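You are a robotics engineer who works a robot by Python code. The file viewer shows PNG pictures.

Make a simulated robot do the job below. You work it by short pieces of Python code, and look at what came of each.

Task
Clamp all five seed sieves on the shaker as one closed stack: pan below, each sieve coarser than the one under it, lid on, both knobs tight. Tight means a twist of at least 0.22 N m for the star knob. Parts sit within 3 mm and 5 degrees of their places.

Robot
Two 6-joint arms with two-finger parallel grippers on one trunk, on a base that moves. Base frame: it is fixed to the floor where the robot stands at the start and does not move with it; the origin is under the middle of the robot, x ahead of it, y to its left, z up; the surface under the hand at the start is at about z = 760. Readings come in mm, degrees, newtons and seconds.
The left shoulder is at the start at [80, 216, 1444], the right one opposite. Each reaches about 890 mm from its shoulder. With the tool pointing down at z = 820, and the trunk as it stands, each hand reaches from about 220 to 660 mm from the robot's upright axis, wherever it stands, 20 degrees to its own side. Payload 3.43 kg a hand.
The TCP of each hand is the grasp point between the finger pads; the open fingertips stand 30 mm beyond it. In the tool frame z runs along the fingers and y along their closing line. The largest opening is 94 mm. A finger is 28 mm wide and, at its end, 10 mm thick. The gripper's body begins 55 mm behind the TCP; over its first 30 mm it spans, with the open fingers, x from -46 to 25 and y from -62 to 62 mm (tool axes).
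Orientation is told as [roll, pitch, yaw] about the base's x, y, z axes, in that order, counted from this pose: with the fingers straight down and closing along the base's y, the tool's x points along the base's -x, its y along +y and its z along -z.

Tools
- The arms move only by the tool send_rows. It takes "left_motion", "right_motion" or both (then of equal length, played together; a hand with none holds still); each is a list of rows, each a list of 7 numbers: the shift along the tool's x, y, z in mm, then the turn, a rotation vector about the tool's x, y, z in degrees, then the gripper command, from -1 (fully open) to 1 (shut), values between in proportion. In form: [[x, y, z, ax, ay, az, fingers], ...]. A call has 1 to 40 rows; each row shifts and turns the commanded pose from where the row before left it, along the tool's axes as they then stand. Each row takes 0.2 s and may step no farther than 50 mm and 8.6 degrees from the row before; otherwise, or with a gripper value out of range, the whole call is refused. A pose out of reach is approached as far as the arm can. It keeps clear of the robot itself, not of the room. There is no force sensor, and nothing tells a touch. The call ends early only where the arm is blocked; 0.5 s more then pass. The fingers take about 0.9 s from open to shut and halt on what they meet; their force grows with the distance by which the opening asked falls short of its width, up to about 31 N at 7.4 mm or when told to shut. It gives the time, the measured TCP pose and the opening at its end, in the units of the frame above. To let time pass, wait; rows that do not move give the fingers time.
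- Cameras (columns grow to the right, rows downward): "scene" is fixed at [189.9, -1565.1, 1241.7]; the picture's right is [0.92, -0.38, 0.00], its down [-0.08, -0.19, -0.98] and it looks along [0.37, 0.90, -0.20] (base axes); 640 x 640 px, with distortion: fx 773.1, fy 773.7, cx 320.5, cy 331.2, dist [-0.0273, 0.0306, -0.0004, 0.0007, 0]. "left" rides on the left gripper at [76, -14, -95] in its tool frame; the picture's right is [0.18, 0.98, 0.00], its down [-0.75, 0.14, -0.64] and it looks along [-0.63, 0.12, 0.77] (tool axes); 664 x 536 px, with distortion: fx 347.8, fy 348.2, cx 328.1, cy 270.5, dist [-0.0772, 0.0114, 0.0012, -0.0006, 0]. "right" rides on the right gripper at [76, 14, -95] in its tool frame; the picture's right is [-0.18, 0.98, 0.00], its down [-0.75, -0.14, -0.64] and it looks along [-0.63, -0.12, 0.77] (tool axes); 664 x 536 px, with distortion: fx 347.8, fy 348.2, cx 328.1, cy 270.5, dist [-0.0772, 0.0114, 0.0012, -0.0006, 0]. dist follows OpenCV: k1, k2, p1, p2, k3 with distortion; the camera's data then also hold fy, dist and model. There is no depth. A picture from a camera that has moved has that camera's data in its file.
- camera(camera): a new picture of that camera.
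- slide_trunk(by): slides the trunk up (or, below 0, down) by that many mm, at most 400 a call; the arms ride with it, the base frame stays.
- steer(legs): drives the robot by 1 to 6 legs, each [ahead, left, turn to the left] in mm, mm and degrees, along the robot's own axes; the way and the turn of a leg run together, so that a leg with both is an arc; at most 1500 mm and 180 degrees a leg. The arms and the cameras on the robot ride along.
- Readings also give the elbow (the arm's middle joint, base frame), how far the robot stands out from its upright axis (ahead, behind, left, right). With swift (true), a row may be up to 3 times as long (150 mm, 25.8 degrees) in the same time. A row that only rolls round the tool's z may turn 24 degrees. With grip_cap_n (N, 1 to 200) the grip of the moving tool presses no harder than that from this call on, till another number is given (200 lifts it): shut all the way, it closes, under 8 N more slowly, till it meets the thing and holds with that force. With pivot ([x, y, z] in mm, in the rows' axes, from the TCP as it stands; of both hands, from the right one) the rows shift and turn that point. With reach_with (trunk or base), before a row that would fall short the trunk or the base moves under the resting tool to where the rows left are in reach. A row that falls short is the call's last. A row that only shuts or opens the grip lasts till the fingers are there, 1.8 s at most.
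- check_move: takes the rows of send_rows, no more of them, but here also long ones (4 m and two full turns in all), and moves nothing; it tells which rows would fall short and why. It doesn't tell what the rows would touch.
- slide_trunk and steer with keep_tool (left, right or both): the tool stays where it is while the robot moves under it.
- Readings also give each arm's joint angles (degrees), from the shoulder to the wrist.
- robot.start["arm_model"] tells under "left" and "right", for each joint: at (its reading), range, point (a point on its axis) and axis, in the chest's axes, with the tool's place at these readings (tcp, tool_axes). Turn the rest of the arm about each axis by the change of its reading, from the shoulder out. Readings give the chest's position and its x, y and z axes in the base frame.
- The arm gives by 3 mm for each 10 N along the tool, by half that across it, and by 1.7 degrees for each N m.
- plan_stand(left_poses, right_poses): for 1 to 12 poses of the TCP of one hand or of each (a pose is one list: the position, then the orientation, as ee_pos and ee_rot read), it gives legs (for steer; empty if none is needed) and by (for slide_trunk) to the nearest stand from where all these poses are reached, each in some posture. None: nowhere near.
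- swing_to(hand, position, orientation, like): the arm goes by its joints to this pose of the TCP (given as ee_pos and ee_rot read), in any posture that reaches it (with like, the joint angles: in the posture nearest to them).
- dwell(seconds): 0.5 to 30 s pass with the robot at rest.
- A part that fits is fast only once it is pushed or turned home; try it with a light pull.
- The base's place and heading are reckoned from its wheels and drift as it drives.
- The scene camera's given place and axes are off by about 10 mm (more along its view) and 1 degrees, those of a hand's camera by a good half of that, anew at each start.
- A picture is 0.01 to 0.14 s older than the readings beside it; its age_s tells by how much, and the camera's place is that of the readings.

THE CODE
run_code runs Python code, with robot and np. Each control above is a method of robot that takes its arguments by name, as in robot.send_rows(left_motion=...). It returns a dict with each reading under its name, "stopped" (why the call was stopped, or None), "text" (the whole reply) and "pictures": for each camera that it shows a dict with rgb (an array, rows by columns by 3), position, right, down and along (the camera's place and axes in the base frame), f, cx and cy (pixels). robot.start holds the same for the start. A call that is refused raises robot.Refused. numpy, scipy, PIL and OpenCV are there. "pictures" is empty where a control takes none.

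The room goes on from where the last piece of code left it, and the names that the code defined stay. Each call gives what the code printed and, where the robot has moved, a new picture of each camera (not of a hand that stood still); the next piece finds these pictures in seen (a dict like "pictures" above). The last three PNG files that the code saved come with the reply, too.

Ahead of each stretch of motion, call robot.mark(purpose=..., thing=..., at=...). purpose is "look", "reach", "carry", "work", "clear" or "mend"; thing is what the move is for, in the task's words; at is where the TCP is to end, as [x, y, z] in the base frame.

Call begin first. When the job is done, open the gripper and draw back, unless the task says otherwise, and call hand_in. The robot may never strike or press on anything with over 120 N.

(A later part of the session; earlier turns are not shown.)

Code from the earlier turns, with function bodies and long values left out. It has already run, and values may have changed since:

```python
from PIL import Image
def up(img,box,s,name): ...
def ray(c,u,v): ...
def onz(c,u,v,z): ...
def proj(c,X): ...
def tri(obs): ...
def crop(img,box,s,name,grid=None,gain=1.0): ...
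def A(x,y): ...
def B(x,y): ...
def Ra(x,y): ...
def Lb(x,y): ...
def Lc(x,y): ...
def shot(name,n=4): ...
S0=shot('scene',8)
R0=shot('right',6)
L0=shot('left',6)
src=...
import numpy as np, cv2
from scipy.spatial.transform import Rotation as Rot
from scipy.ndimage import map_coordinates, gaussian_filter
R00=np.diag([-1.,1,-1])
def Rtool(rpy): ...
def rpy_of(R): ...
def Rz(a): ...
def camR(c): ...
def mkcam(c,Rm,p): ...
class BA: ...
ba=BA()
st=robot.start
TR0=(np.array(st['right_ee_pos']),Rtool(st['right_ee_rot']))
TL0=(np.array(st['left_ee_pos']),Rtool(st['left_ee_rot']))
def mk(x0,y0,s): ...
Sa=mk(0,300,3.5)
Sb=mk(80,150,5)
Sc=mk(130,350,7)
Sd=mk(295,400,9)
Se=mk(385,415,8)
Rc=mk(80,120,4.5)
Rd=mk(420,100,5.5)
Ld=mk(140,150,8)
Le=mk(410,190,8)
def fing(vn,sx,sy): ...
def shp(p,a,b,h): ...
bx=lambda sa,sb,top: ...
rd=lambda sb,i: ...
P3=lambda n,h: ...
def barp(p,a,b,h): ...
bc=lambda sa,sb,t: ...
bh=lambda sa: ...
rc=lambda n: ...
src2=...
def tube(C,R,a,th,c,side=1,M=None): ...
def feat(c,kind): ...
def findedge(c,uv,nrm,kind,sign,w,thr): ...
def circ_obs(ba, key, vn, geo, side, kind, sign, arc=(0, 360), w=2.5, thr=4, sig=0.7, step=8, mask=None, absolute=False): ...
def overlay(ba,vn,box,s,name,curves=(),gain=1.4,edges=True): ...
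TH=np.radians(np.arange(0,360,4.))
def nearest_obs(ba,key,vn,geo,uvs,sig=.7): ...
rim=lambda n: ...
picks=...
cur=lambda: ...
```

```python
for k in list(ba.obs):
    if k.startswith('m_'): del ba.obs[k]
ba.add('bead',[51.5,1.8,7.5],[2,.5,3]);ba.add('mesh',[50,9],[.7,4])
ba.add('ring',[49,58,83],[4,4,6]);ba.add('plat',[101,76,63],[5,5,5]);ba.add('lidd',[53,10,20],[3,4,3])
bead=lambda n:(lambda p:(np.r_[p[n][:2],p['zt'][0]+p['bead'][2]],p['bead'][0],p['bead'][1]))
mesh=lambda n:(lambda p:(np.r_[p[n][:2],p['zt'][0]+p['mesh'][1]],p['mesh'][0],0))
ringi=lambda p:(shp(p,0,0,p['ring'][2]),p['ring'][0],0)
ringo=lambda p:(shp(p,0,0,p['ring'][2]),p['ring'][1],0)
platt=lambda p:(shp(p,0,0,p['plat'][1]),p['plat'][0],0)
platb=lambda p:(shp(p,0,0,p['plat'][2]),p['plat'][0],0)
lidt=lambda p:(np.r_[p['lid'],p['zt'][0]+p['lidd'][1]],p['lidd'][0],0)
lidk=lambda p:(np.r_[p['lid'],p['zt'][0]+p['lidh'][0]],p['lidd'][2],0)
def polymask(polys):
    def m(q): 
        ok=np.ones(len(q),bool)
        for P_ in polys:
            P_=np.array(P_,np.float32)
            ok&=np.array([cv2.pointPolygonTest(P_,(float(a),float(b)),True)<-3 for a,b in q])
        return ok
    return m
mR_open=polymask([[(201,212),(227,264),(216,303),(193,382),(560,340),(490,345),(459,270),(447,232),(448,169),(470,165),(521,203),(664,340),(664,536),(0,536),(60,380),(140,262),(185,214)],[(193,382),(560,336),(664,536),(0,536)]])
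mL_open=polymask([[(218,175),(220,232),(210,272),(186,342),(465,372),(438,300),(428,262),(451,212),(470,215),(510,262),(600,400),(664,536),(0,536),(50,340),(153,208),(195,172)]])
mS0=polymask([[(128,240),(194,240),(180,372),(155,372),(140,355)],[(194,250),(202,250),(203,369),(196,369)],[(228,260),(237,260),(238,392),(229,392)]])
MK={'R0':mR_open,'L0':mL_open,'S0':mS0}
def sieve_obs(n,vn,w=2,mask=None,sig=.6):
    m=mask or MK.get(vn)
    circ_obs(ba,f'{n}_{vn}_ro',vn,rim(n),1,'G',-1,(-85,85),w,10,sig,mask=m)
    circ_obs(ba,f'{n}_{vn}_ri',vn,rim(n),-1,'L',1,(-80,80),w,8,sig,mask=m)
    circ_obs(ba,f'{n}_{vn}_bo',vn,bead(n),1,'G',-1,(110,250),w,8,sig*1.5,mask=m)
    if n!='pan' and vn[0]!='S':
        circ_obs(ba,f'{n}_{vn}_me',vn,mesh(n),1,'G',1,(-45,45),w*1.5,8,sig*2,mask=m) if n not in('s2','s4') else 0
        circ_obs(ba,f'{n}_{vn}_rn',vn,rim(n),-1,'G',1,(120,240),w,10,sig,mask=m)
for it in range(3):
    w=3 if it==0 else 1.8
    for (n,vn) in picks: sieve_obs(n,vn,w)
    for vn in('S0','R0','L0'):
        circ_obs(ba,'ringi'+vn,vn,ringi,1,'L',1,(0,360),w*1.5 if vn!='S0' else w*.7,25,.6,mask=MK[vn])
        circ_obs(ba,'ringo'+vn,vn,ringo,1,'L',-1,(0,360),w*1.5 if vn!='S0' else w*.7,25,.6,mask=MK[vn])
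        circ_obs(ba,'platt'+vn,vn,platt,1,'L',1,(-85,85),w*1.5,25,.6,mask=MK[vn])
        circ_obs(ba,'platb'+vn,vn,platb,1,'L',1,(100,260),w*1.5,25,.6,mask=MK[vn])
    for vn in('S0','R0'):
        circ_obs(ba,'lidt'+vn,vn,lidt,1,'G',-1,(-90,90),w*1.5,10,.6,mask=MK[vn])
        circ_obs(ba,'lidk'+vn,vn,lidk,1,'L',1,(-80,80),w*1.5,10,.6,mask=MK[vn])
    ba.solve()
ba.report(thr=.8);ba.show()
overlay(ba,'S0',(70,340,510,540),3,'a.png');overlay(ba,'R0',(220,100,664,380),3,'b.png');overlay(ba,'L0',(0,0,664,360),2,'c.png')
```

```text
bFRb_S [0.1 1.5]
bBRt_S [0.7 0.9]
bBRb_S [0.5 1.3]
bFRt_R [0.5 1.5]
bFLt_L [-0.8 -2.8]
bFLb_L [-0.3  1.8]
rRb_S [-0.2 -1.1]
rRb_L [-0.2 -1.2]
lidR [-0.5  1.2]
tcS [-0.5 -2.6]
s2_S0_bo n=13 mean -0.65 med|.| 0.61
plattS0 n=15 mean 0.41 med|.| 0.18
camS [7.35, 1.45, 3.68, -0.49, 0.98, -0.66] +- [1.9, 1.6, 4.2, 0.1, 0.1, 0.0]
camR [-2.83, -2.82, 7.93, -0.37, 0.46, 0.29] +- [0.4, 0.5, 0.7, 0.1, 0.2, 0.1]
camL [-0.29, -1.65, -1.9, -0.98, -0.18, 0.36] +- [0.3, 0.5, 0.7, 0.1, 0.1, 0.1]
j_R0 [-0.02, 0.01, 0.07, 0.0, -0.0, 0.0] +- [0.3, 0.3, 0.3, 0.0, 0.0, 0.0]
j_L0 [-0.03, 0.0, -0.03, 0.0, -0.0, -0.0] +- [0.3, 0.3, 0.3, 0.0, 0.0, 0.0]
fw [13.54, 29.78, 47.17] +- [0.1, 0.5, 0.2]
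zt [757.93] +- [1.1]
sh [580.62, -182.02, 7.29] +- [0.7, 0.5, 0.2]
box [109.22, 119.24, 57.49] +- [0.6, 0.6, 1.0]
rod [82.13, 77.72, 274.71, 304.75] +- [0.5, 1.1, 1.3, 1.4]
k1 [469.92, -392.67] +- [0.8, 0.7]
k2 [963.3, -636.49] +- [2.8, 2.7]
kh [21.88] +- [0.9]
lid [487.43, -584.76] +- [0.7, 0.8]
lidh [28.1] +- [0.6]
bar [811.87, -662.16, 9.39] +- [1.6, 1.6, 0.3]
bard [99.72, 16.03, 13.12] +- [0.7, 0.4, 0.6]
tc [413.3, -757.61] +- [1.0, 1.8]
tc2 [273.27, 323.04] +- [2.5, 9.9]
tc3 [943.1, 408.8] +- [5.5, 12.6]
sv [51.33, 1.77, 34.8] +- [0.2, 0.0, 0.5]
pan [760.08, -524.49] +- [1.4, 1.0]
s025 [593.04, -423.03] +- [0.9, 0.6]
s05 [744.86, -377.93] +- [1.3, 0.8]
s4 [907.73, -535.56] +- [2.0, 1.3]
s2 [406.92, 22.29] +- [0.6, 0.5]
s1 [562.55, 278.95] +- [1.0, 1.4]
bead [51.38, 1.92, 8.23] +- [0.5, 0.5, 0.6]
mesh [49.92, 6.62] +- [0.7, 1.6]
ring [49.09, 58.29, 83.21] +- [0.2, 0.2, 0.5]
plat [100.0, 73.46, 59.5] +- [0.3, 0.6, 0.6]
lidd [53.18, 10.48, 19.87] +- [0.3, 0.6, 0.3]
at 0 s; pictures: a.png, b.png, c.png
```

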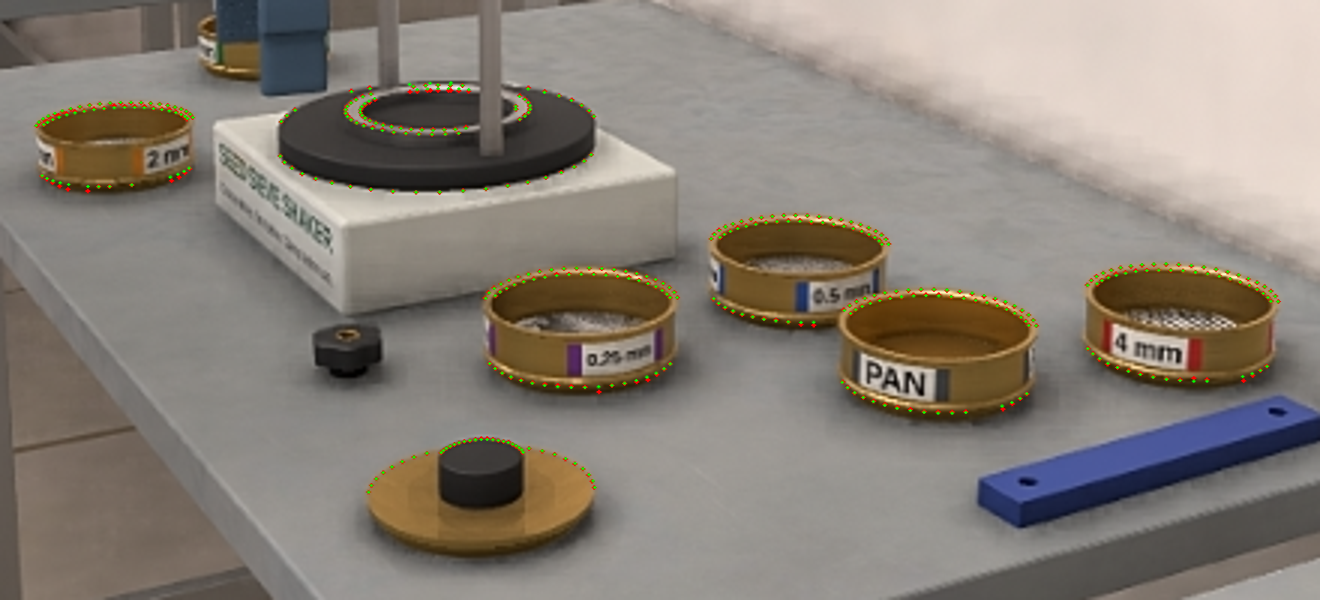

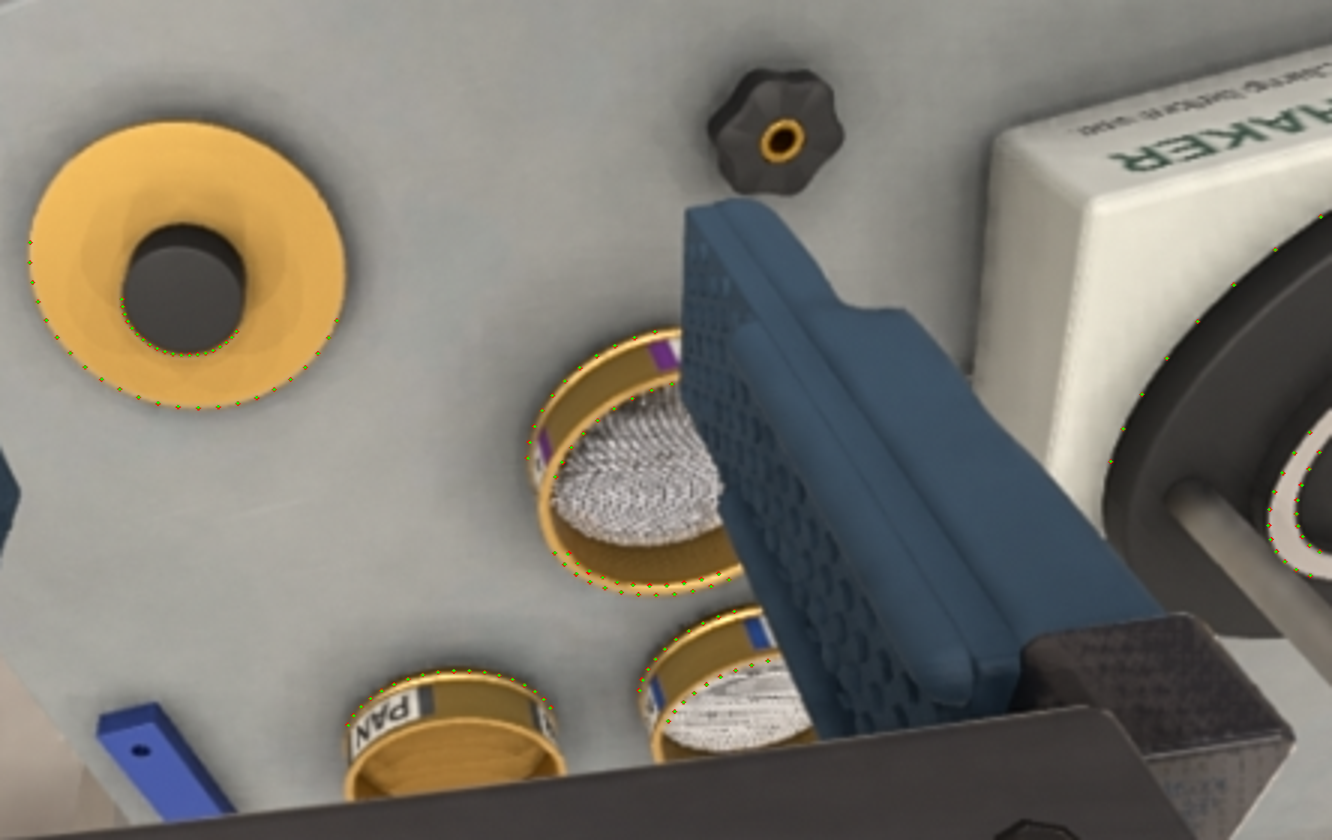

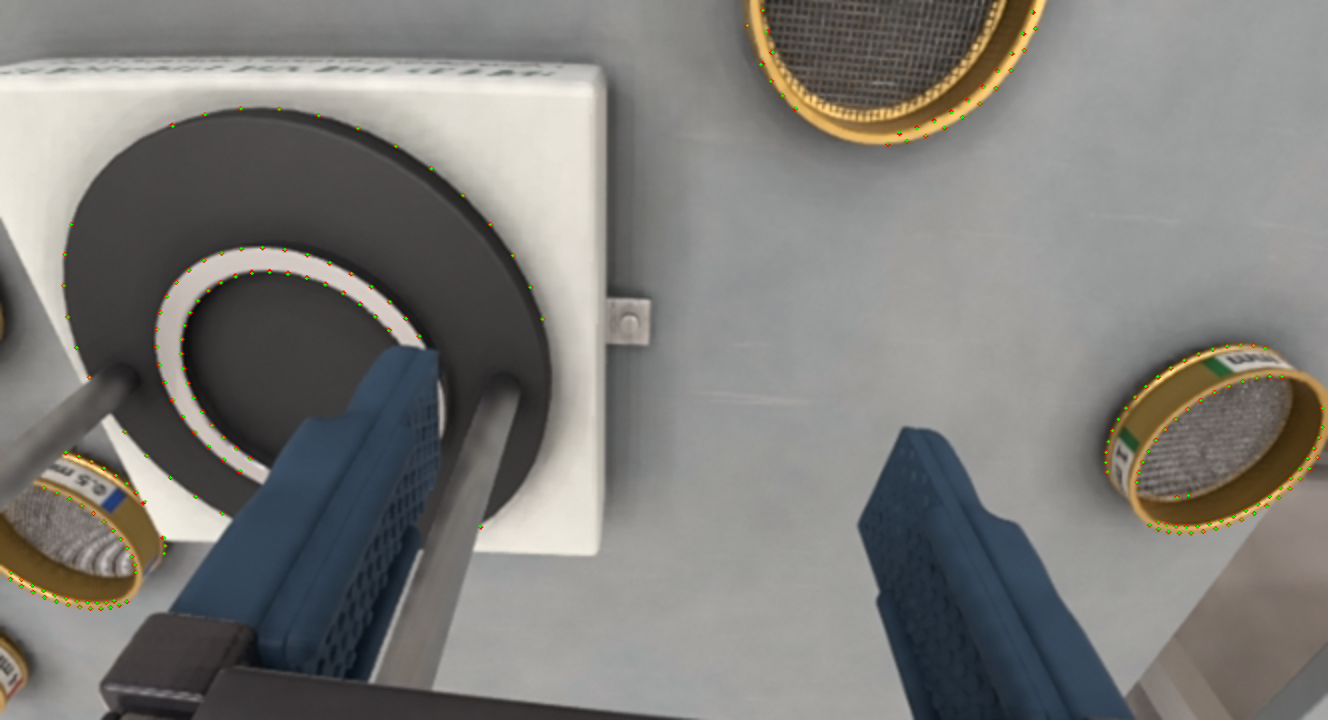

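```python
AM=robot.start['arm_model']
def fk(side,q):
    m=AM[side];Rm=np.eye(3);t=np.zeros(3);pts=[];axs=[]
    for i in range(7):
        a=np.array(m['axis'][i]);p=np.array(m['point'][i])
        pts.append(Rm@p+t);axs.append(Rm@a)
        if np.linalg.norm(a)>0:
            Q=Rot.from_rotvec(a/np.linalg.norm(a)*np.radians(q[i]-m['at'][i])).as_matrix()
            t=Rm@(p-Q@p)+t;Rm=Rm@Q
    return Rm@np.array(m['tcp'])+t,Rm@np.array(m['tool_axes']).T,np.array(pts),np.array(axs)
def ik(side,p,R,q0=None):
    m=AM[side];q=np.array(m['at'] if q0 is None else q0,float);lo,hi=np.array(m['range']).T
    for it in range(80):
        x,Rm,pts,axs=fk(side,q)
        e=np.r_[p-x,200*Rot.from_matrix(R@Rm.T).as_rotvec()]
        if np.abs(e).max()<.02: break
        J=np.r_[np.cross(axs,x-pts).T,200*axs.T]
        dq=np.degrees(J.T@np.linalg.solve(J@J.T+25*np.eye(6),e));dq*=min(1,15/np.abs(dq).max())
        q=np.clip(q+dq,lo,hi)
    return q,np.linalg.norm(e)
# reach table, tool down
Ls=[]
for j2 in np.arange(-66,124,1.):
    for j4 in np.arange(2,147.1,1.):
        if j2+j4<=114 and j2+j4>-115: Ls.append((j2,j4))
Ls=np.array(Ls);a1=np.radians(Ls[:,0]-24.58)+np.arctan2(184.5,314.2);a2=np.radians(Ls.sum(1)-110.32)+np.arctan2(310.6,-75.7)
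rr=364.4*np.sin(a1)+319.7*np.sin(a2);zz=-364.4*np.cos(a1)-319.7*np.cos(a2)
for dz in range(-520,0,20):
    s=(abs(zz-dz)<2)&(rr>0);print(dz,int(rr[s].min()),int(rr[s].max()),end=' | ')
print()
print(robot.check_move(right_motion=[[-30,0,190,0,0,0,-1]]+[[-20,0,0,0,0,0,-1]]*12)['text'])
print(robot.check_move(right_motion=[[0,0,-10,0,0,0,-1]]*12)['text'])
for name,ps in dict(k2=[[963,-636,795,0,0,0]],far=[[1000,-200,795,0,0,0]],both=[[963,-636,795,0,0,0],[591,-263,1110,0,0,60]]).items():
    print(name,robot.plan_stand(right_poses=ps)['text'])
print(onz(ba.cam('S0'),*Sa(902,1057),758))
for uv in ((0,585),(15,587),(25,592),(36,608),(41,630),(42,640)): print(uv,[onz(ba.cam('S0'),*uv,z)[:2] for z in (200,300,400)])
print('legs',onz(ba.cam('S0'),*Sa(183,1118),0),onz(ba.cam('S0'),*Sa(762,1060),728),onz(ba.cam('S0'),*Sa(803,1050),728),onz(ba.cam('S0'),*Sa(900,1020),728))
print('ridge',proj(ba.cam('R0'),[TR0[0]+TR0[1]@[12,-46,z] for z in (15,10,5,0)]))
```

```text
-520 3 445 | -500 5 468 | -480 6 488 | -460 3 506 | -440 4 525 | -420 2 540 | -400 6 554 | -380 3 568 | -360 0 581 | -340 3 593 | -320 0 604 | -300 2 615 | -280 3 624 | -260 56 632 | -240 114 641 | -220 486 647 | -200 518 654 | -180 543 659 | -160 566 665 | -140 583 669 | -120 599 673 | -100 613 676 | -80 628 679 | -60 634 681 | -40 642 682 | -20 651 683 | 
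right hand would fall short: row 6, 7, 8, 9, 10, 11, 12, 13 (row 6: the arm is stretched; short by 19.0 mm and 0.0 degrees; the last pose is in reach with the trunk moved by -300.0 mm; with reach_with the robot looks for a place from which the rows are in reach)
right hand would fall short: row 2, 3, 4, 5, 6, 7, 8, 9, 10, 11, 12 (row 2: joint 5 at its end (1 is at the shoulder); short by 12.0 mm and 0.0 degrees; no clear posture reaches the last pose from here; it does with the base 0.0 mm ahead and 200.0 to the left; it does with the tool turned by [-30.0, 0.0, 0.0] degrees about the base axes; with reach_with the robot looks for a place from which the rows are in reach)
k2 legs: [[225.0, -375.0, 0.0], [0.0, 0.0, 15.0]]
by: -300.0
far legs: None
by: None
both legs: None
by: None
[ 447.75 -821.48  758.  ]
(0, 585) [array([163.61, 346.33]), array([166.91, 162.48]), array([170.22, -21.37])]
(15, 587) [array([197.86, 322.86]), array([197.87, 141.27]), array([197.88, -40.33])]
(25, 592) [array([219.67, 289.6 ]), array([217.58, 111.21]), array([215.49, -67.19])]
(36, 608) [array([240.19, 206.14]), array([236.13,  35.78]), array([ 232.06, -134.58])]
(41, 630) [array([244.97, 108.93]), array([240.45, -52.09]), array([ 235.92, -213.1 ])]
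(42, 640) [array([244.39,  68.7 ]), array([239.92, -88.44]), array([ 235.46, -245.58])]
legs [285.18 474.49   0.  ] [ 418.54 -759.38  728.  ] [ 433.25 -758.56  728.  ] [ 470.18 -752.72  728.  ]
ridge [[195.83 235.49]
 [191.8  243.63]
 [187.52 252.3 ]
 [182.98 261.54]]
at 0 s; pictures: scene
```

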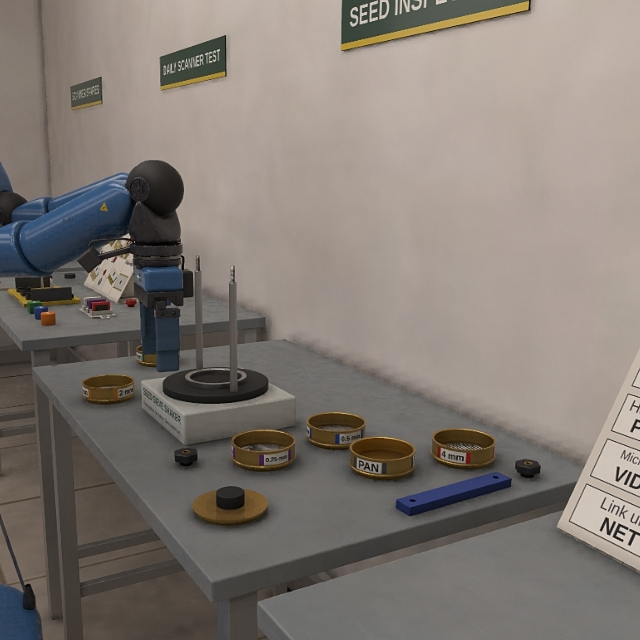

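```python
DZ=np.arange(-600,-10,2.)
rmax=np.sqrt(676.**2-DZ**2)
rmin=np.where(DZ>-262,np.sqrt(np.maximum(364.4**2-(DZ-93)**2,0))+306,150)
rmin=np.where((DZ>-272)&(DZ<=-262),330,rmin)
def Hrange(r,ztcp):
    ok=(r<=rmax)&(r>=rmin)
    if not ok.any(): return None
    H=ztcp+205-DZ[ok];lo,hi=H.min(),min(H.max(),1505)
    return (int(lo),int(hi)) if lo<=hi else None
YT=7.3
def toT(xy): return (Rz(-YT)@np.r_[xy[:2],0])[:2]
def toB(uv): return (Rz(YT)@np.r_[uv[:2],0])[:2]
O={n:toT(ba.p[n]) for n in ('sh','pan','s025','s05','s1','s2','s4','lid','bar','k1','k2')}
def tasks(u0,v0,th):
    ax=np.array([u0,v0]);SR=ax+(Rz(th)@[80,-215.5,0])[:2];SL=ax+(Rz(th)@[80,215.5,0])[:2]
    d=lambda a,b:np.linalg.norm(a-b);fr=O['sh']+[-50.5,0];T=[]
    def both(r,z1,z2):
        a,b=Hrange(r,z1),Hrange(r,z2)
        if a is None or b is None: return None
        x=(max(a[0],b[0]),min(a[1],b[1]));return x if x[0]<=x[1] else None
    for i,n in enumerate(['pan','s025','s05','s1','s2','s4']):
        S=SL if n in('s1','s2') else SR
        if n!='s1': T.append(('pick '+n,both(d(O[n],S)-50,805,860)))
        z=758+76+46+30*i
        T.append(('pre  '+n,Hrange(d(fr+[-85,0],S),z+25)))
        T.append(('put  '+n,both(d(fr,S),z,z+25)))
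    T.append(('pick lid',both(d(O['lid'],SR),800,860)));T.append(('pre  lid',Hrange(d(O['sh']+[-90,0],SR),1080)));T.append(('put  lid',both(d(O['sh'],SR),1055,1080)))
    T.append(('pick bar',both(d(O['bar'],SR),790,860)));T.append(('put  bar',both(d(O['sh'],SR),1070,1112)))
    T.append(('pick k2',both(d(O['k2'],SR),795,840)));T.append(('put  k2',both(d(O['sh']+[0,-82],SR),1090,1120)))
    T.append(('pick k1',both(d(O['k1'],SL),795,840)));T.append(('put  k1',both(d(O['sh']+[0,82],SL),1090,1120)))
    return T,SR,SL
res=[]
for u0 in range(-40,141,10):
  for v0 in range(-800,-450,10):
    if np.hypot(u0-318,v0+760)<300: continue
    for th in range(10,60,3):
        T,SR,SL=tasks(u0,v0,th)
        if any(t[1] is None for t in T): continue
        H=1443;tr=0;n=0
        lo,hi=H,H
        for _,(a,b) in T:
            if a>hi: tr+=a-hi;n+=1;lo=hi=a;hi=b
            elif b<lo: tr+=lo-b;n+=1;hi=b;lo=a
            else: lo,hi=max(lo,a),min(hi,b)
        res.append((n,tr,u0,v0,th))
res.sort();print(len(res),res[:25])
if res:
    T,SR,SL=tasks(*res[0][2:]);print(SR,SL);print(T)
```

```text
53 [(6, 849, 50, -620, 28), (6, 959, 50, -610, 25), (6, 975, 50, -620, 25), (6, 1115, 50, -610, 22), (6, 1129, 40, -620, 25), (6, 1133, 50, -620, 22), (7, 875, 40, -630, 31), (7, 897, 40, -640, 31), (7, 971, 40, -620, 28), (7, 995, 40, -630, 28), (7, 1003, 30, -630, 31), (7, 1017, 30, -640, 31), (7, 1017, 40, -640, 28), (7, 1085, 40, -600, 25), (7, 1087, 40, -610, 25), (7, 1155, 40, -630, 25), (7, 1173, 30, -630, 28), (7, 1185, 40, -640, 25), (8, 911, 30, -640, 34), (8, 921, 20, -660, 40), (8, 933, 30, -650, 34), (8, 963, 30, -660, 34), (8, 965, 30, -620, 31), (8, 997, 30, -670, 34), (8, 1025, 30, -670, 31)]
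[ 221.81 -772.72] [  19.46 -392.17]
[('pick pan', (1311, 1505)), ('pre  pan', (1284, 1496)), ('put  pan', (1248, 1415)), ('pick s025', (1327, 1505)), ('pre  s025', (1314, 1505)), ('put  s025', (1278, 1445)), ('pick s05', (1275, 1454)), ('pre  s05', (1344, 1505)), ('put  s05', (1308, 1475)), ('pre  s1', (1454, 1505)), ('put  s1', (1416, 1505)), ('pick s2', (1293, 1484)), ('pre  s2', (1484, 1505)), ('put  s2', (1446, 1505)), ('pick s4', (1221, 1368)), ('pre  s4', (1434, 1505)), ('put  s4', (1398, 1505)), ('pick lid', (1337, 1505)), ('pre  lid', (1443, 1505)), ('put  lid', (1387, 1505)), ('pick bar', (1281, 1449)), ('put  bar', (1419, 1505)), ('pick k2', (1063, 1174)), ('put  k2', (1505, 1505)), ('pick k1', (1305, 1505)), ('put  k1', (1477, 1505))]
at 0 s; pictures: none, as the robot has not moved
```

```python
src3=r'''
def G(w): return float(np.clip(1-2*w/94.,-1,1))
CMD={}
def dense(s0,wps):
    # state: x y z roll pitch yaw width ; wp: (state, blend radius, speed mm/row)
    Pn=[np.array(s0,float)]+[np.array(w[0],float) for w in wps];S=[Pn[0]];V=[wps[0][2]]
    L=lambda a,b:max(np.linalg.norm(a[:3]-b[:3]),1e-6)
    def seg(f,v,n):
        for t in np.linspace(0,1,n+1)[1:]: S.append(f(t));V.append(v(t))
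    for i in range(1,len(Pn)):
        a=S[-1].copy();b=Pn[i];v=wps[i-1][2];r=wps[i-1][1] if i<len(Pn)-1 else 0
        if r>0:
            c=Pn[i+1];f1=min(r/L(a,b),1. if i>1 else .9);f2=min(r/L(b,c),.5 if i<len(Pn)-2 else .9)
            b1=b+(a-b)*f1;b2=b+(c-b)*f2;v2=wps[i][2]
            seg(lambda t:a+(b1-a)*t,lambda t:v,60)
            seg(lambda t:(1-t)**2*b1+2*t*(1-t)*b+t*t*b2,lambda t:v+(v2-v)*t,40)
        else: seg(lambda t:a+(b-a)*t,lambda t:v,80)
    return np.array(S),np.array(V,float)
def timing(S,V,acc=14.,wmax=8.):
    ds=np.linalg.norm(np.diff(S[:,:3],axis=0),axis=1);da=np.linalg.norm(np.diff(S[:,3:6],axis=0),axis=1)
    de=np.maximum(np.maximum(ds,da*V[1:]/wmax),1e-6);v=V.copy();v[0]=v[-1]=0
    for i in range(1,len(v)): v[i]=min(v[i],np.sqrt(v[i-1]**2+2*acc*de[i-1]))
    for i in range(len(v)-2,-1,-1): v[i]=min(v[i],np.sqrt(v[i+1]**2+2*acc*de[i]))
    return np.r_[0,np.cumsum(2*de/(v[1:]+v[:-1]))]
def plan(**h):
    D={k:dense(CMD[k],w) for k,w in h.items()};T={k:timing(*d) for k,d in D.items()}
    N=max(1,int(np.ceil(max(t[-1] for t in T.values()))));out={}
    for k in h:
        t=np.linspace(0,T[k][-1],N+1);out[k]=np.array([np.interp(t,T[k],D[k][0][:,j]) for j in range(7)]).T
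    return out
def rows_of(X):
    rows=[]
    for a,b in zip(X[:-1],X[1:]):
        Ra_,Rb_=Rtool(a[3:6]),Rtool(b[3:6])
        rows.append([float(x) for x in np.r_[Ra_.T@(b[:3]-a[:3]),np.degrees(Rot.from_matrix(Ra_.T@Rb_).as_rotvec()),G(b[6])]])
    return rows
def check(pl):
    print('rows',{k:len(v)-1 for k,v in pl.items()},robot.check_move(**{k+'_motion':rows_of(X)[:40] for k,X in pl.items()})['text'])
LAST={}
def brief(r,sides=('left','right')):
    LAST.update({k:v for k,v in r.items() if k not in('pictures','text')})
    print('t',r['time_s'],'stopped',r['stopped'],'chest',r['chest position'],'base',r['robot x, y, heading'])
    for k in sides:
        e=np.r_[r[k+'_ee_pos'],r[k+'_ee_rot']];d=e-CMD[k][:6];d[3:]=(d[3:]+180)%360-180
        print(' ',k,e,'w',r[k+'_width'],'read-cmd',d,'q',np.round(r[k+'_joint angles']).astype(int))
def run(pl,**kw):
    R_={k+'_motion':rows_of(X) for k,X in pl.items()};n=len(next(iter(R_.values())));assert n<=40,n
    r=robot.send_rows(**R_,**kw)
    for k,X in pl.items(): CMD[k]=X[-1].copy()
    brief(r,tuple(pl))
    if r['stopped']: print(r['text'])
    return r
def grip(side,w,**kw):
    r=robot.send_rows(**{side+'_motion':[[0,0,0,0,0,0,G(w)]]},**kw);CMD[side][6]=w;brief(r,(side,));return r
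def ST(side,**k):
    s=CMD[side].copy()
    for n,i in dict(x=0,y=1,z=2,roll=3,pitch=4,yaw=5,w=6).items():
        if n in k: s[i]=k[n]
        if 'd'+n in k: s[i]+=k['d'+n]
    return s
'''
exec(src3)
CMD['left']=np.r_[st['left_ee_pos'],0,0,0,94];CMD['right']=np.r_[st['right_ee_pos'],0,0,0,94]
c1=ba.p['s1'];yaw=-80.;ydir=np.array([np.cos(np.radians(yaw+90)),np.sin(np.radians(yaw+90))])
g1=c1-50.5*ydir
pl=plan(left=[([492,60,990,0,0,-10,80],60,45),([g1[0],g1[1],900,0,0,yaw+4,32],30,45),([g1[0],g1[1],860,0,0,yaw,30],0,25)],
        right=[([440,-400,960,0,0,62,30],0,45)])
check(pl);print(pl['left'].round(0))
```

```text
rows {'left': 15, 'right': 15} every row is in reach
[[ 500.  -46. 1000.    0.    0.    0.   94.]
 [ 499.  -40. 1000.    0.    0.   -1.   93.]
 [ 498.  -22.  998.    0.    0.   -2.   91.]
 [ 496.    8.  995.    0.    0.   -5.   87.]
 [ 494.   49.  988.    0.    0.  -11.   81.]
 [ 495.   84.  978.    0.    0.  -18.   74.]
 [ 497.  111.  968.    0.    0.  -26.   68.]
 [ 499.  134.  958.    0.    0.  -33.   63.]
 [ 502.  158.  948.    0.    0.  -41.   58.]
 [ 504.  182.  938.    0.    0.  -48.   52.]
 [ 506.  206.  928.    0.    0.  -56.   47.]
 [ 509.  230.  917.    0.    0.  -63.   41.]
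 [ 511.  253.  906.    0.    0.  -71.   36.]
 [ 513.  268.  884.    0.    0.  -77.   32.]
 [ 513.  270.  866.    0.    0.  -79.   30.]
 [ 513.  270.  860.    0.    0.  -80.   30.]]
at 0 s; pictures: scene
```

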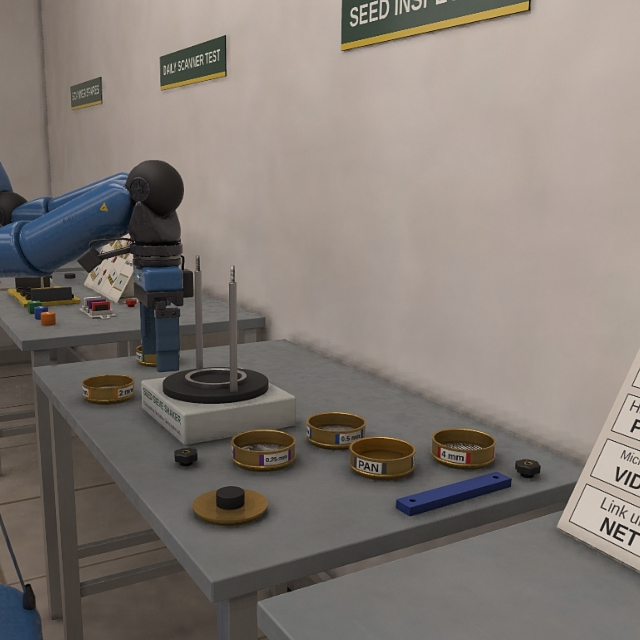

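```python
robot.mark(purpose='reach',thing='1 mm seed sieve',at=[float(g1[0]),float(g1[1]),805.])
r=run(pl)
def snap(side,name,n=4,stand=None,jit=(.4,.04)):
    cs=[robot.camera(camera=side) for i in range(n)]
    c=dict(cs[-1]['pictures'][side]);c['rgb']=np.mean([k['pictures'][side]['rgb'].astype(float) for k in cs],0)
    if side=='scene': ba.view(name,c,'S');return c
    rr_=cs[-1] if side+'_ee_pos' in cs[-1] else LAST
    T=(np.array(rr_[side+'_ee_pos']),Rtool(rr_[side+'_ee_rot']))
    ba.view(name,c,side[0].upper(),stand=stand,jit=jit,tool=T);ba.views[name]['w']=rr_[side+'_width'];ba.views[name]['cmd']=CMD[side].copy()
    print(name,'cam in tool',T[1].T@(c['position']-T[0]),(T[1].T@camR(c))[:,2].round(4).tolist())
    return c
L1=snap('left','L1');R1=snap('right','R1');S1=snap('scene','S1')
print(robot.camera(camera='left').keys())
```

```text
t 3.8 stopped None chest [0.5, -0.2, 1442.5] base [1.9, 1.7, 0.2]
  left [512.9 270.7 859.2   0.1  -0.1 -80.3] w 35.5 read-cmd [ 0.08  0.52 -0.8   0.1  -0.1  -0.3 ] q [  7  13   0  77   0 -90 -87]
  right [ 441.8 -399.4  960.1    0.2    0.    62.1] w 30.0 read-cmd [1.8 0.6 0.1 0.2 0.  0.1] q [  27    9    0  101    0 -110  -89]
L1 cam in tool [ 74.71 -14.12 -95.16] [-0.6313, 0.1203, 0.7661]
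R1 cam in tool [ 75.96  16.   -94.24] [-0.6307, -0.1181, 0.767]
dict_keys(['stopped', 'text', 'taken', 'pictures'])
at 4 s; pictures: scene, right, left
```

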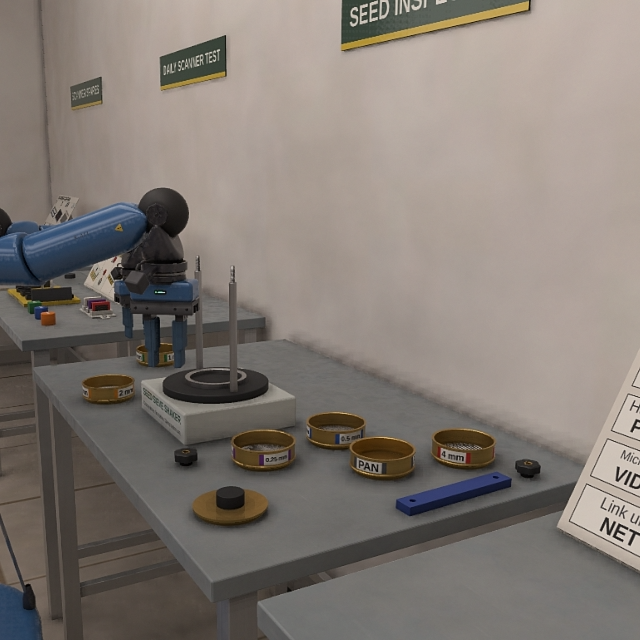

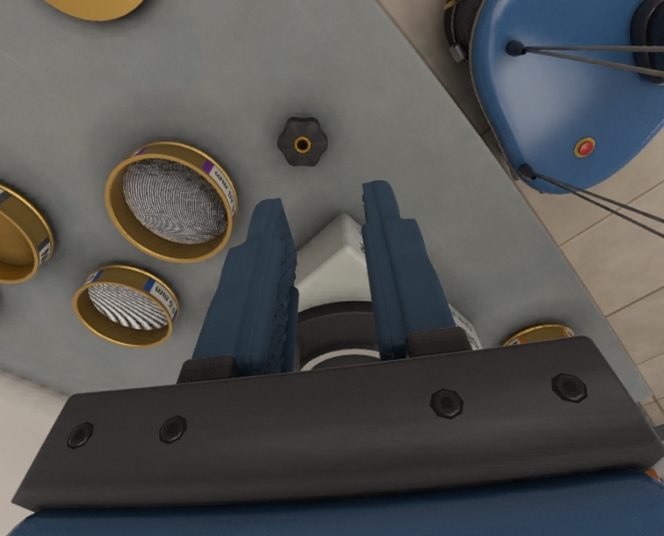

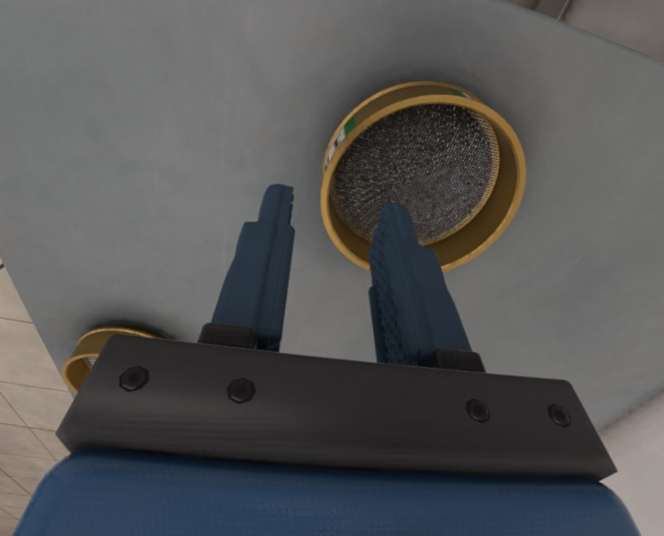

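```python
def handmask(vn,extra=()):
    v=ba.views[vn];c=ba.cam(vn);side=v['cid'];w=v['w']
    k=ba.p['cam'+side]
    # tool pose implied by the camera pose
    Rt,pt=tool_from_cam(vn);polys=[]
    for sg in(-1,1):
        for (z0,z1,t) in((30,5,11),(8,-60,19)):
            X=[[x,sg*y,z] for x in(-15,15) for y in(w/2-3*(z0<10),w/2+t) for z in(z0,z1)]
            polys.append(cv2.convexHull(proj(c,pt+np.array(X)@Rt.T).astype(np.float32))[:,0])
    polys.append([(60,392),(590,334),(664,440),(664,536),(0,536),(0,490)] if side=='R' else [(108,332),(572,378),(664,536),(0,536),(50,420)])
    return polymask(polys+list(extra))
NOM={'L':(np.array([75.6,-14.4,-94.6]),None),'R':(np.array([75.6,15.2,-95.]),None)}
def nomR(side):
    s=1 if side=='L' else -1
    M=np.array([[s*.1840,.9829,0],[-.7540,s*.1411,-.6416],[-.6307,s*.1181,.7670]]).T
    U,_,Vt=np.linalg.svd(M);return U@Vt
NOM={'L':np.array([76,-14.2,-94.7]),'R':np.array([76,14.2,-94.7])}
def tool_from_cam(vn,p=None):
    p=p or ba.p;v=ba.views[vn];Rt=v['R']@nomR(v['cid']).T;pt=v['c']['position']-Rt@NOM[v['cid']]
    if v['jit']:
        j=p['j_'+vn];Rt=Rot.from_rotvec(np.radians(j[3:])).as_matrix()@Rt;pt=v['c']['position']+j[:3]-Rt@NOM[v['cid']]
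    if v['stand']:
        d=p[v['stand']];Q=Rz(d[3]);c0=np.array([600,-200,0.]);Rt=Q@Rt;pt=Q@(pt-c0)+c0+d[:3]
    return Rt,pt
ba.views['R0']['w']=94.1;ba.views['L0']['w']=94.2;ba.views['L1']['w']=30.
for vn in('R0','L0','R1','L1'):
    Rt,pt=tool_from_cam(vn);print(vn,pt,rpy_of(Rt),'read',ba.views[vn]['tool'][0],rpy_of(ba.views[vn]['tool'][1]))
def fing(vn,sx,sy):
    def f(p):
        Rt,pt=tool_from_cam(vn,p);return pt+Rt@[sx*p['fw'][0],sy*(p['fw'][2]-47.05+ba.views[vn]['w']/2),p['fw'][1]]
    return f
for k in range(4):
    sx,sy=[(1,-1),(-1,-1),(1,1),(-1,1)][k]
    for s_ in 'RL':
        o=ba.obs['f%s%d'%(s_,k)];ba.pt('f%s%d'%(s_,k),s_+'0',fing(s_+'0',sx,sy),o[3],o[4])
MK['L1']=handmask('L1');MK['R1']=handmask('R1');MK['S1']=polymask([[(112,270),(200,270),(190,345),(186,369),(172,369),(172,345),(160,345),(160,366),(143,366),(143,340),(118,340)],[(194,250),(202,250),(203,369),(196,369)],[(228,260),(237,260),(238,392),(229,392)]])
for it,w in enumerate((6,3,1.8)):
    sieve_obs('s1','L1',w)
    for n in('s025','s05','pan'): sieve_obs(n,'R1',min(w,3))
    circ_obs(ba,'lidtR1','R1',lidt,1,'G',-1,(0,360),min(w,3),10,.6,mask=MK['R1'])
    ba.solve()
ba.report([k for k in ba.obs if ba.obs[k][1] in('L1','R1')]);ba.show(['camS','camR','camL','j_R0','j_R1','j_L0','j_L1','zt','sv','bead','mesh','s1','sh','pan','fw'])
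overlay(ba,'L1',(240,60,560,300),4,'a.png');overlay(ba,'R1',(0,0,400,380),3,'b.png');crop(R1['rgb'],(420,0,664,260),4,'c.png',20,1.4)
```

```text
R0 [ 406.07 -522.73 1000.83] [0.05 0.01 0.06] read [ 405.3 -524.8  999.3] [0.1 0.  0.1]
L0 [499.88 -47.92 998.68] [-0.05  0.06 -0.03] read [ 499.8  -46.3 1000.4] [0.  0.1 0. ]
R1 [ 440.22 -398.52  959.65] [ 0.21 -0.01 62.09] read [ 441.8 -399.4  960.1] [ 0.2  0.  62.1]
L1 [513.47 269.41 859.77] [  0.14  -0.18 -80.15] read [512.9 270.7 859.2] [  0.1  -0.1 -80.3]
s1_L1_ro n=14 mean -0.20 med|.| 0.19
s1_L1_ri n=11 mean 0.22 med|.| 0.21
s1_L1_bo n=18 mean 0.02 med|.| 0.14
s1_L1_me n=4 mean 0.36 med|.| 1.26
s1_L1_rn n=14 mean -0.02 med|.| 0.19
s025_R1_ro n=21 mean -0.00 med|.| 0.09
s025_R1_ri n=20 mean 0.25 med|.| 0.26
s025_R1_bo n=18 mean 0.01 med|.| 0.10
s025_R1_rn n=15 mean -0.02 med|.| 0.11
s05_R1_ro n=22 mean 0.04 med|.| 0.19
s05_R1_ri n=20 mean -0.10 med|.| 0.10
s05_R1_bo n=18 mean 0.13 med|.| 0.20
s05_R1_rn n=15 mean -0.09 med|.| 0.11
pan_R1_ro n=4 mean 0.03 med|.| 0.10
pan_R1_ri [-0.2 -0.6 -0.4]
pan_R1_bo n=13 mean 0.50 med|.| 0.50
lidtR1 n=9 mean -0.00 med|.| 0.10
camS [6.15, 0.28, 10.99, -0.53, 0.95, -0.67] +- [1.4, 1.5, 2.4, 0.1, 0.1, 0.0]
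camR [-0.57, -1.39, 7.62, -0.19, 0.38, 0.18] +- [0.3, 0.4, 0.6, 0.1, 0.1, 0.1]
camL [-1.99, -3.03, -1.07, -1.04, -0.14, 0.33] +- [0.3, 0.4, 0.6, 0.1, 0.1, 0.1]
j_R0 [-0.17, -0.01, -0.25, -0.01, 0.01, 0.0] +- [0.3, 0.3, 0.3, 0.0, 0.0, 0.0]
j_R1 [0.43, -0.18, 0.19, 0.01, 0.01, -0.01] +- [0.3, 0.3, 0.4, 0.0, 0.0, 0.0]
j_L0 [-0.13, 0.15, 0.1, 0.01, -0.0, 0.0] +- [0.3, 0.3, 0.3, 0.0, 0.0, 0.0]
j_L1 [0.08, -0.1, 0.02, -0.0, -0.0, -0.0] +- [0.4, 0.4, 0.3, 0.0, 0.0, 0.0]
zt [759.22] +- [0.8]
sv [51.12, 1.84, 34.42] +- [0.1, 0.0, 0.5]
bead [50.93, 2.04, 8.3] +- [0.4, 0.4, 0.6]
mesh [49.74, 4.23] +- [0.7, 1.2]
s1 [561.25, 275.3] +- [0.4, 0.5]
sh [579.35, -182.34, 7.32] +- [0.4, 0.3, 0.2]
pan [758.57, -522.59] +- [0.7, 0.6]
fw [13.55, 29.95, 47.16] +- [0.1, 0.5, 0.2]
at 4 s; pictures: a.png, b.png, c.png
```

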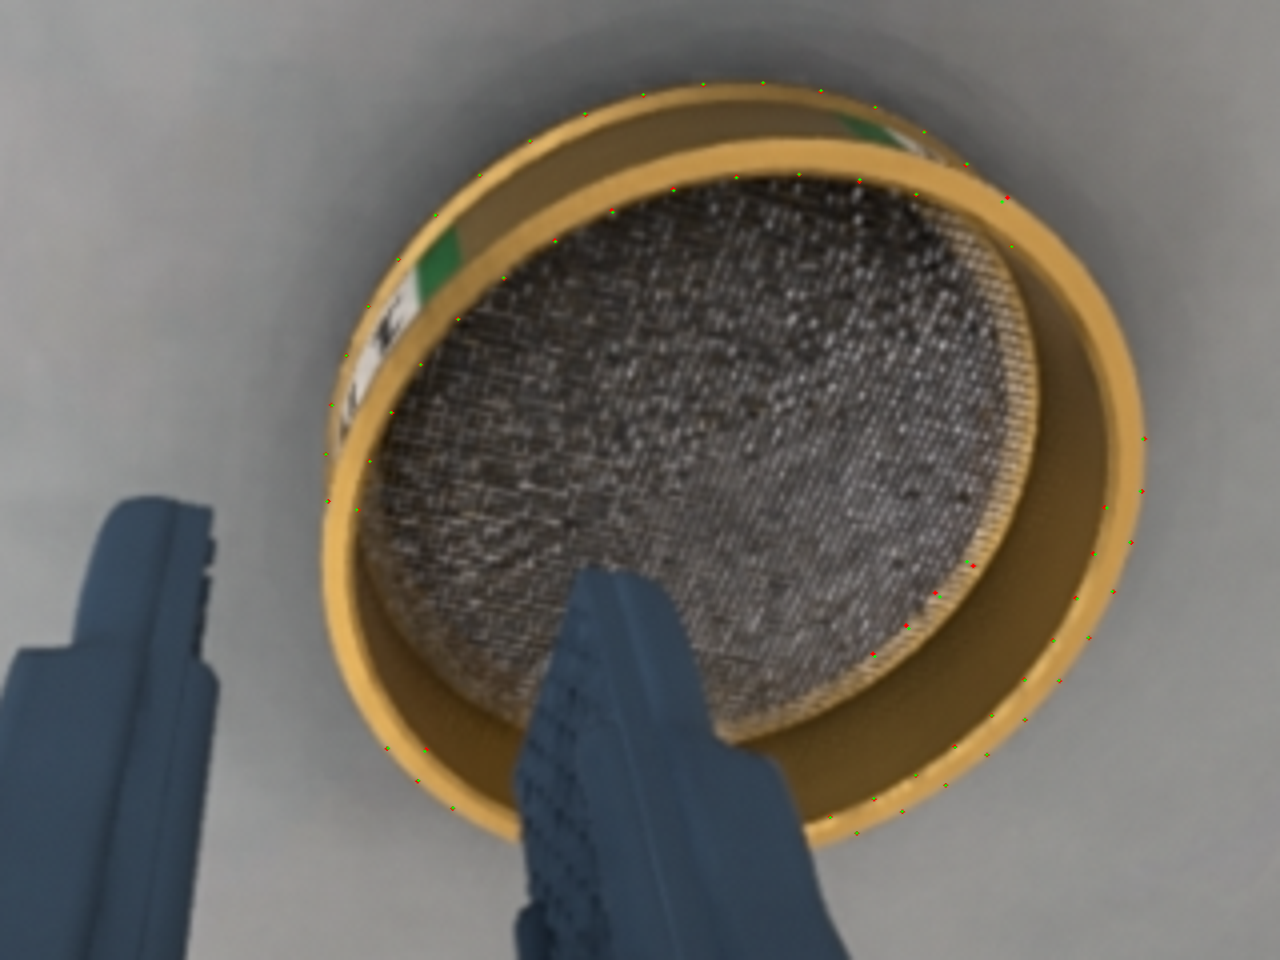

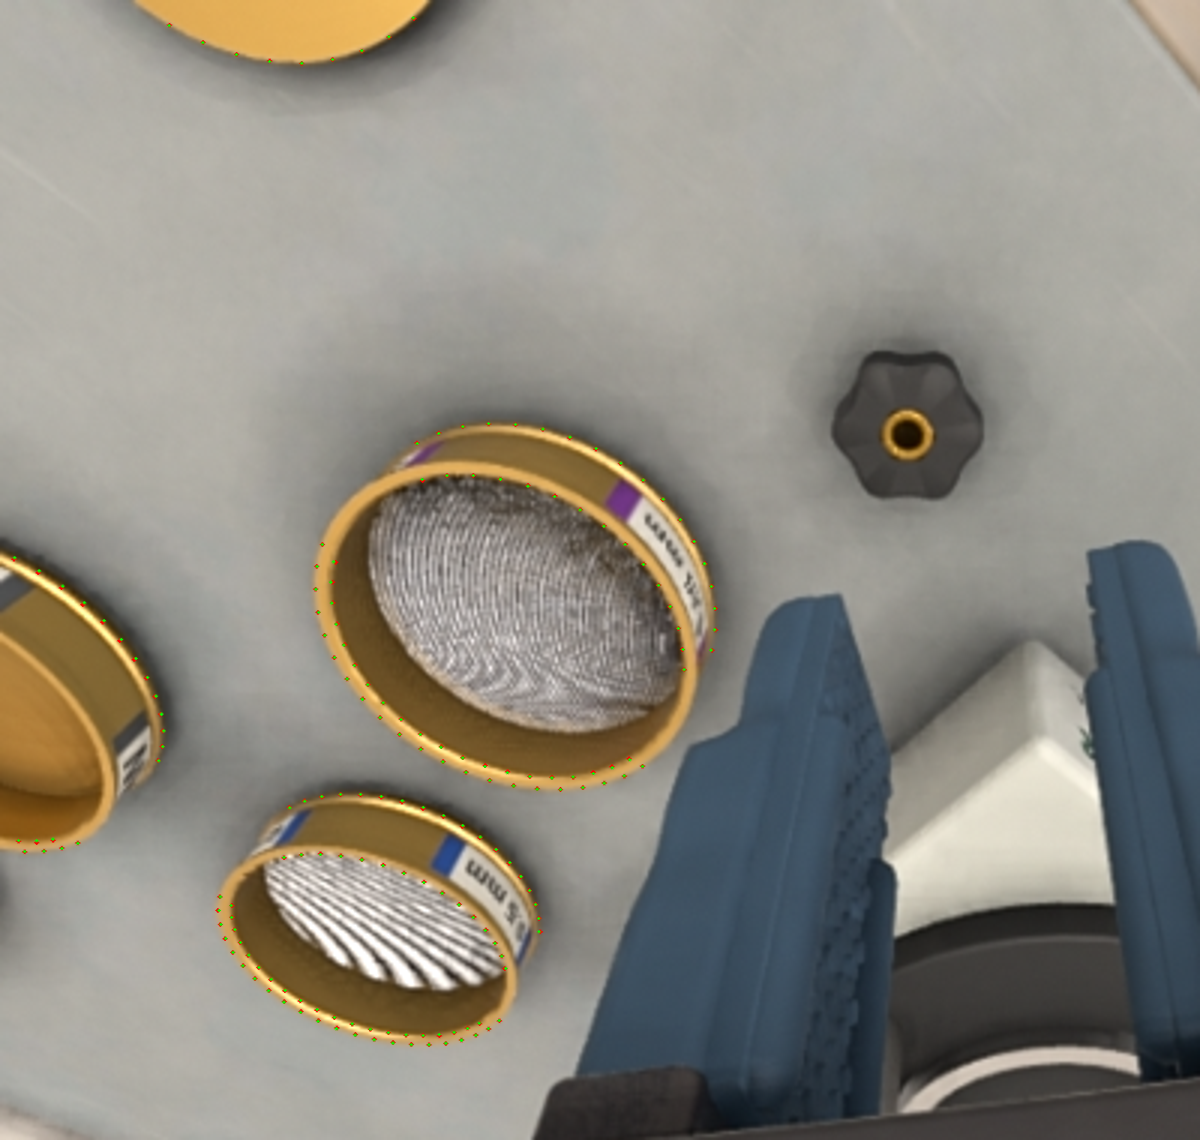

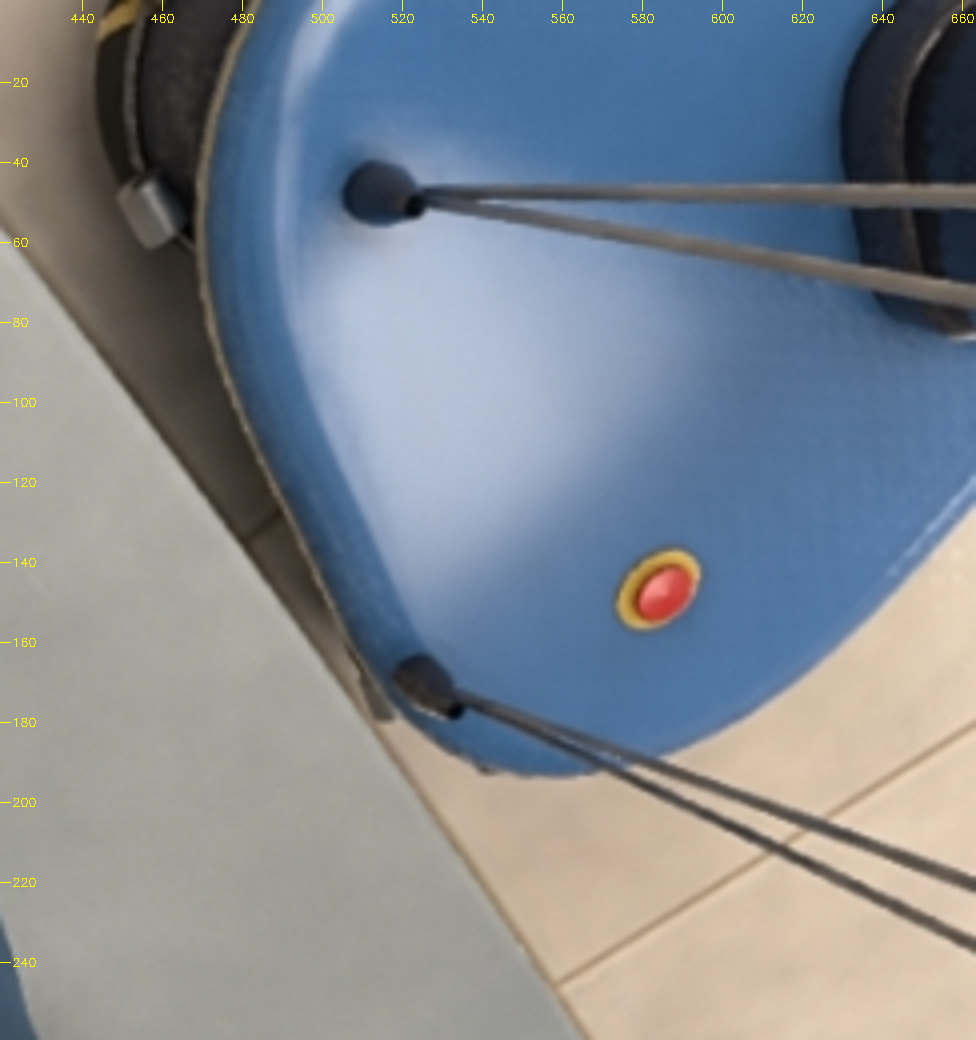

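```python
Rf=mk(420,0,4);cR=ba.cam('R1');cS=ba.cam('S0')
print('strut L top',tri([(cS,*Sa(97,1000)),(cR,*Rf(456,710))]));print('strut L foot',tri([(cS,*Sa(102,1070)),(cR,*Rf(422,683))]))
for z in (250,300,350): print('strut R foot',z,onz(cR,*Rf(378,193),z))
for nm,uv in dict(wheelA=(95,90),wheelB=(125,200),wheelC=(150,250),w0=(105,0),b1=(240,10),b2=(197,200),b3=(230,400),b4=(330,620),b5=(385,720),b6=(560,775),b7=(800,675),b8=(976,510)).items():
    print(nm,[onz(cR,*Rf(*uv),z)[:2].round(0) for z in (30,100,170,240)])
# probe the planner for room near the leg
def tp(u,v,z,yaw): return [float(a) for a in np.r_[toB((u,v)),z,0,0,yaw+YT]]
for nm,kw in dict(a=dict(right_poses=[tp(874,-754,795,0)]),b=dict(right_poses=[tp(874,-754,795,0),tp(600,-1250,795,-50)]),c=dict(right_poses=[tp(874,-754,795,0),tp(700,-1150,795,-50)]),d=dict(right_poses=[tp(874,-754,795,0),tp(780,-1050,795,-50)]),
   e=dict(right_poses=[tp(553,-336,1101,60),tp(553,-254,1105,90),tp(720,-760,900,0)],left_poses=[tp(553,-172,1101,0)])).items():
    r_=robot.plan_stand(**kw);print(nm,r_['text'].replace('\n',' '), toT(r_['legs'][0][:2]) if r_['legs'] else '')
```

```text
strut L top (array([224.4 , 105.11, 320.53]), [array([0.4, 0.1]), array([ 0.4, -0.1])])
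strut L foot (array([223.72, 116.08, 265.46]), [array([0.1, 0. ]), array([ 0.1, -0. ])])
strut R foot 250 [ 144.29 -151.26  250.  ]
strut R foot 300 [ 160.04 -170.4   300.  ]
strut R foot 350 [ 175.79 -189.54  350.  ]
wheelA [array([ 198., -229.]), array([ 212., -245.]), array([ 225., -260.]), array([ 239., -276.])]
wheelB [array([ 212., -162.]), array([ 224., -183.]), array([ 237., -203.]), array([ 250., -223.])]
wheelC [array([ 212., -126.]), array([ 225., -149.]), array([ 237., -171.]), array([ 250., -194.])]
w0 [array([ 171., -267.]), array([ 186., -280.]), array([ 202., -293.]), array([ 217., -306.])]
b1 [array([ 106., -214.]), array([ 126., -230.]), array([ 146., -247.]), array([ 166., -264.])]
b2 [array([ 174., -134.]), array([ 189., -156.]), array([ 204., -179.]), array([ 220., -201.])]
b3 [array([209.,  -6.]), array([222., -37.]), array([235., -68.]), array([248., -99.])]
b4 [array([213., 192.]), array([226., 148.]), array([238., 103.]), array([251.,  58.])]
b5 [array([208., 301.]), array([221., 249.]), array([234., 197.]), array([247., 145.])]
b6 [array([103., 444.]), array([123., 382.]), array([143., 320.]), array([163., 258.])]
b7 [array([-91., 476.]), array([-58., 412.]), array([-24., 348.]), array([  9., 284.])]
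b8 [array([-237.,  416.]), array([-194.,  356.]), array([-150.,  296.]), array([-107.,  236.])]
a legs: [[225.0, -375.0, 0.0], [0.0, 0.0, 15.0]] by: -300.0 [ 175.53 -400.55]
b legs: None by: None 
c legs: None by: None 
d legs: None by: None 
e legs: None by: None
at 4 s; pictures: scene
```

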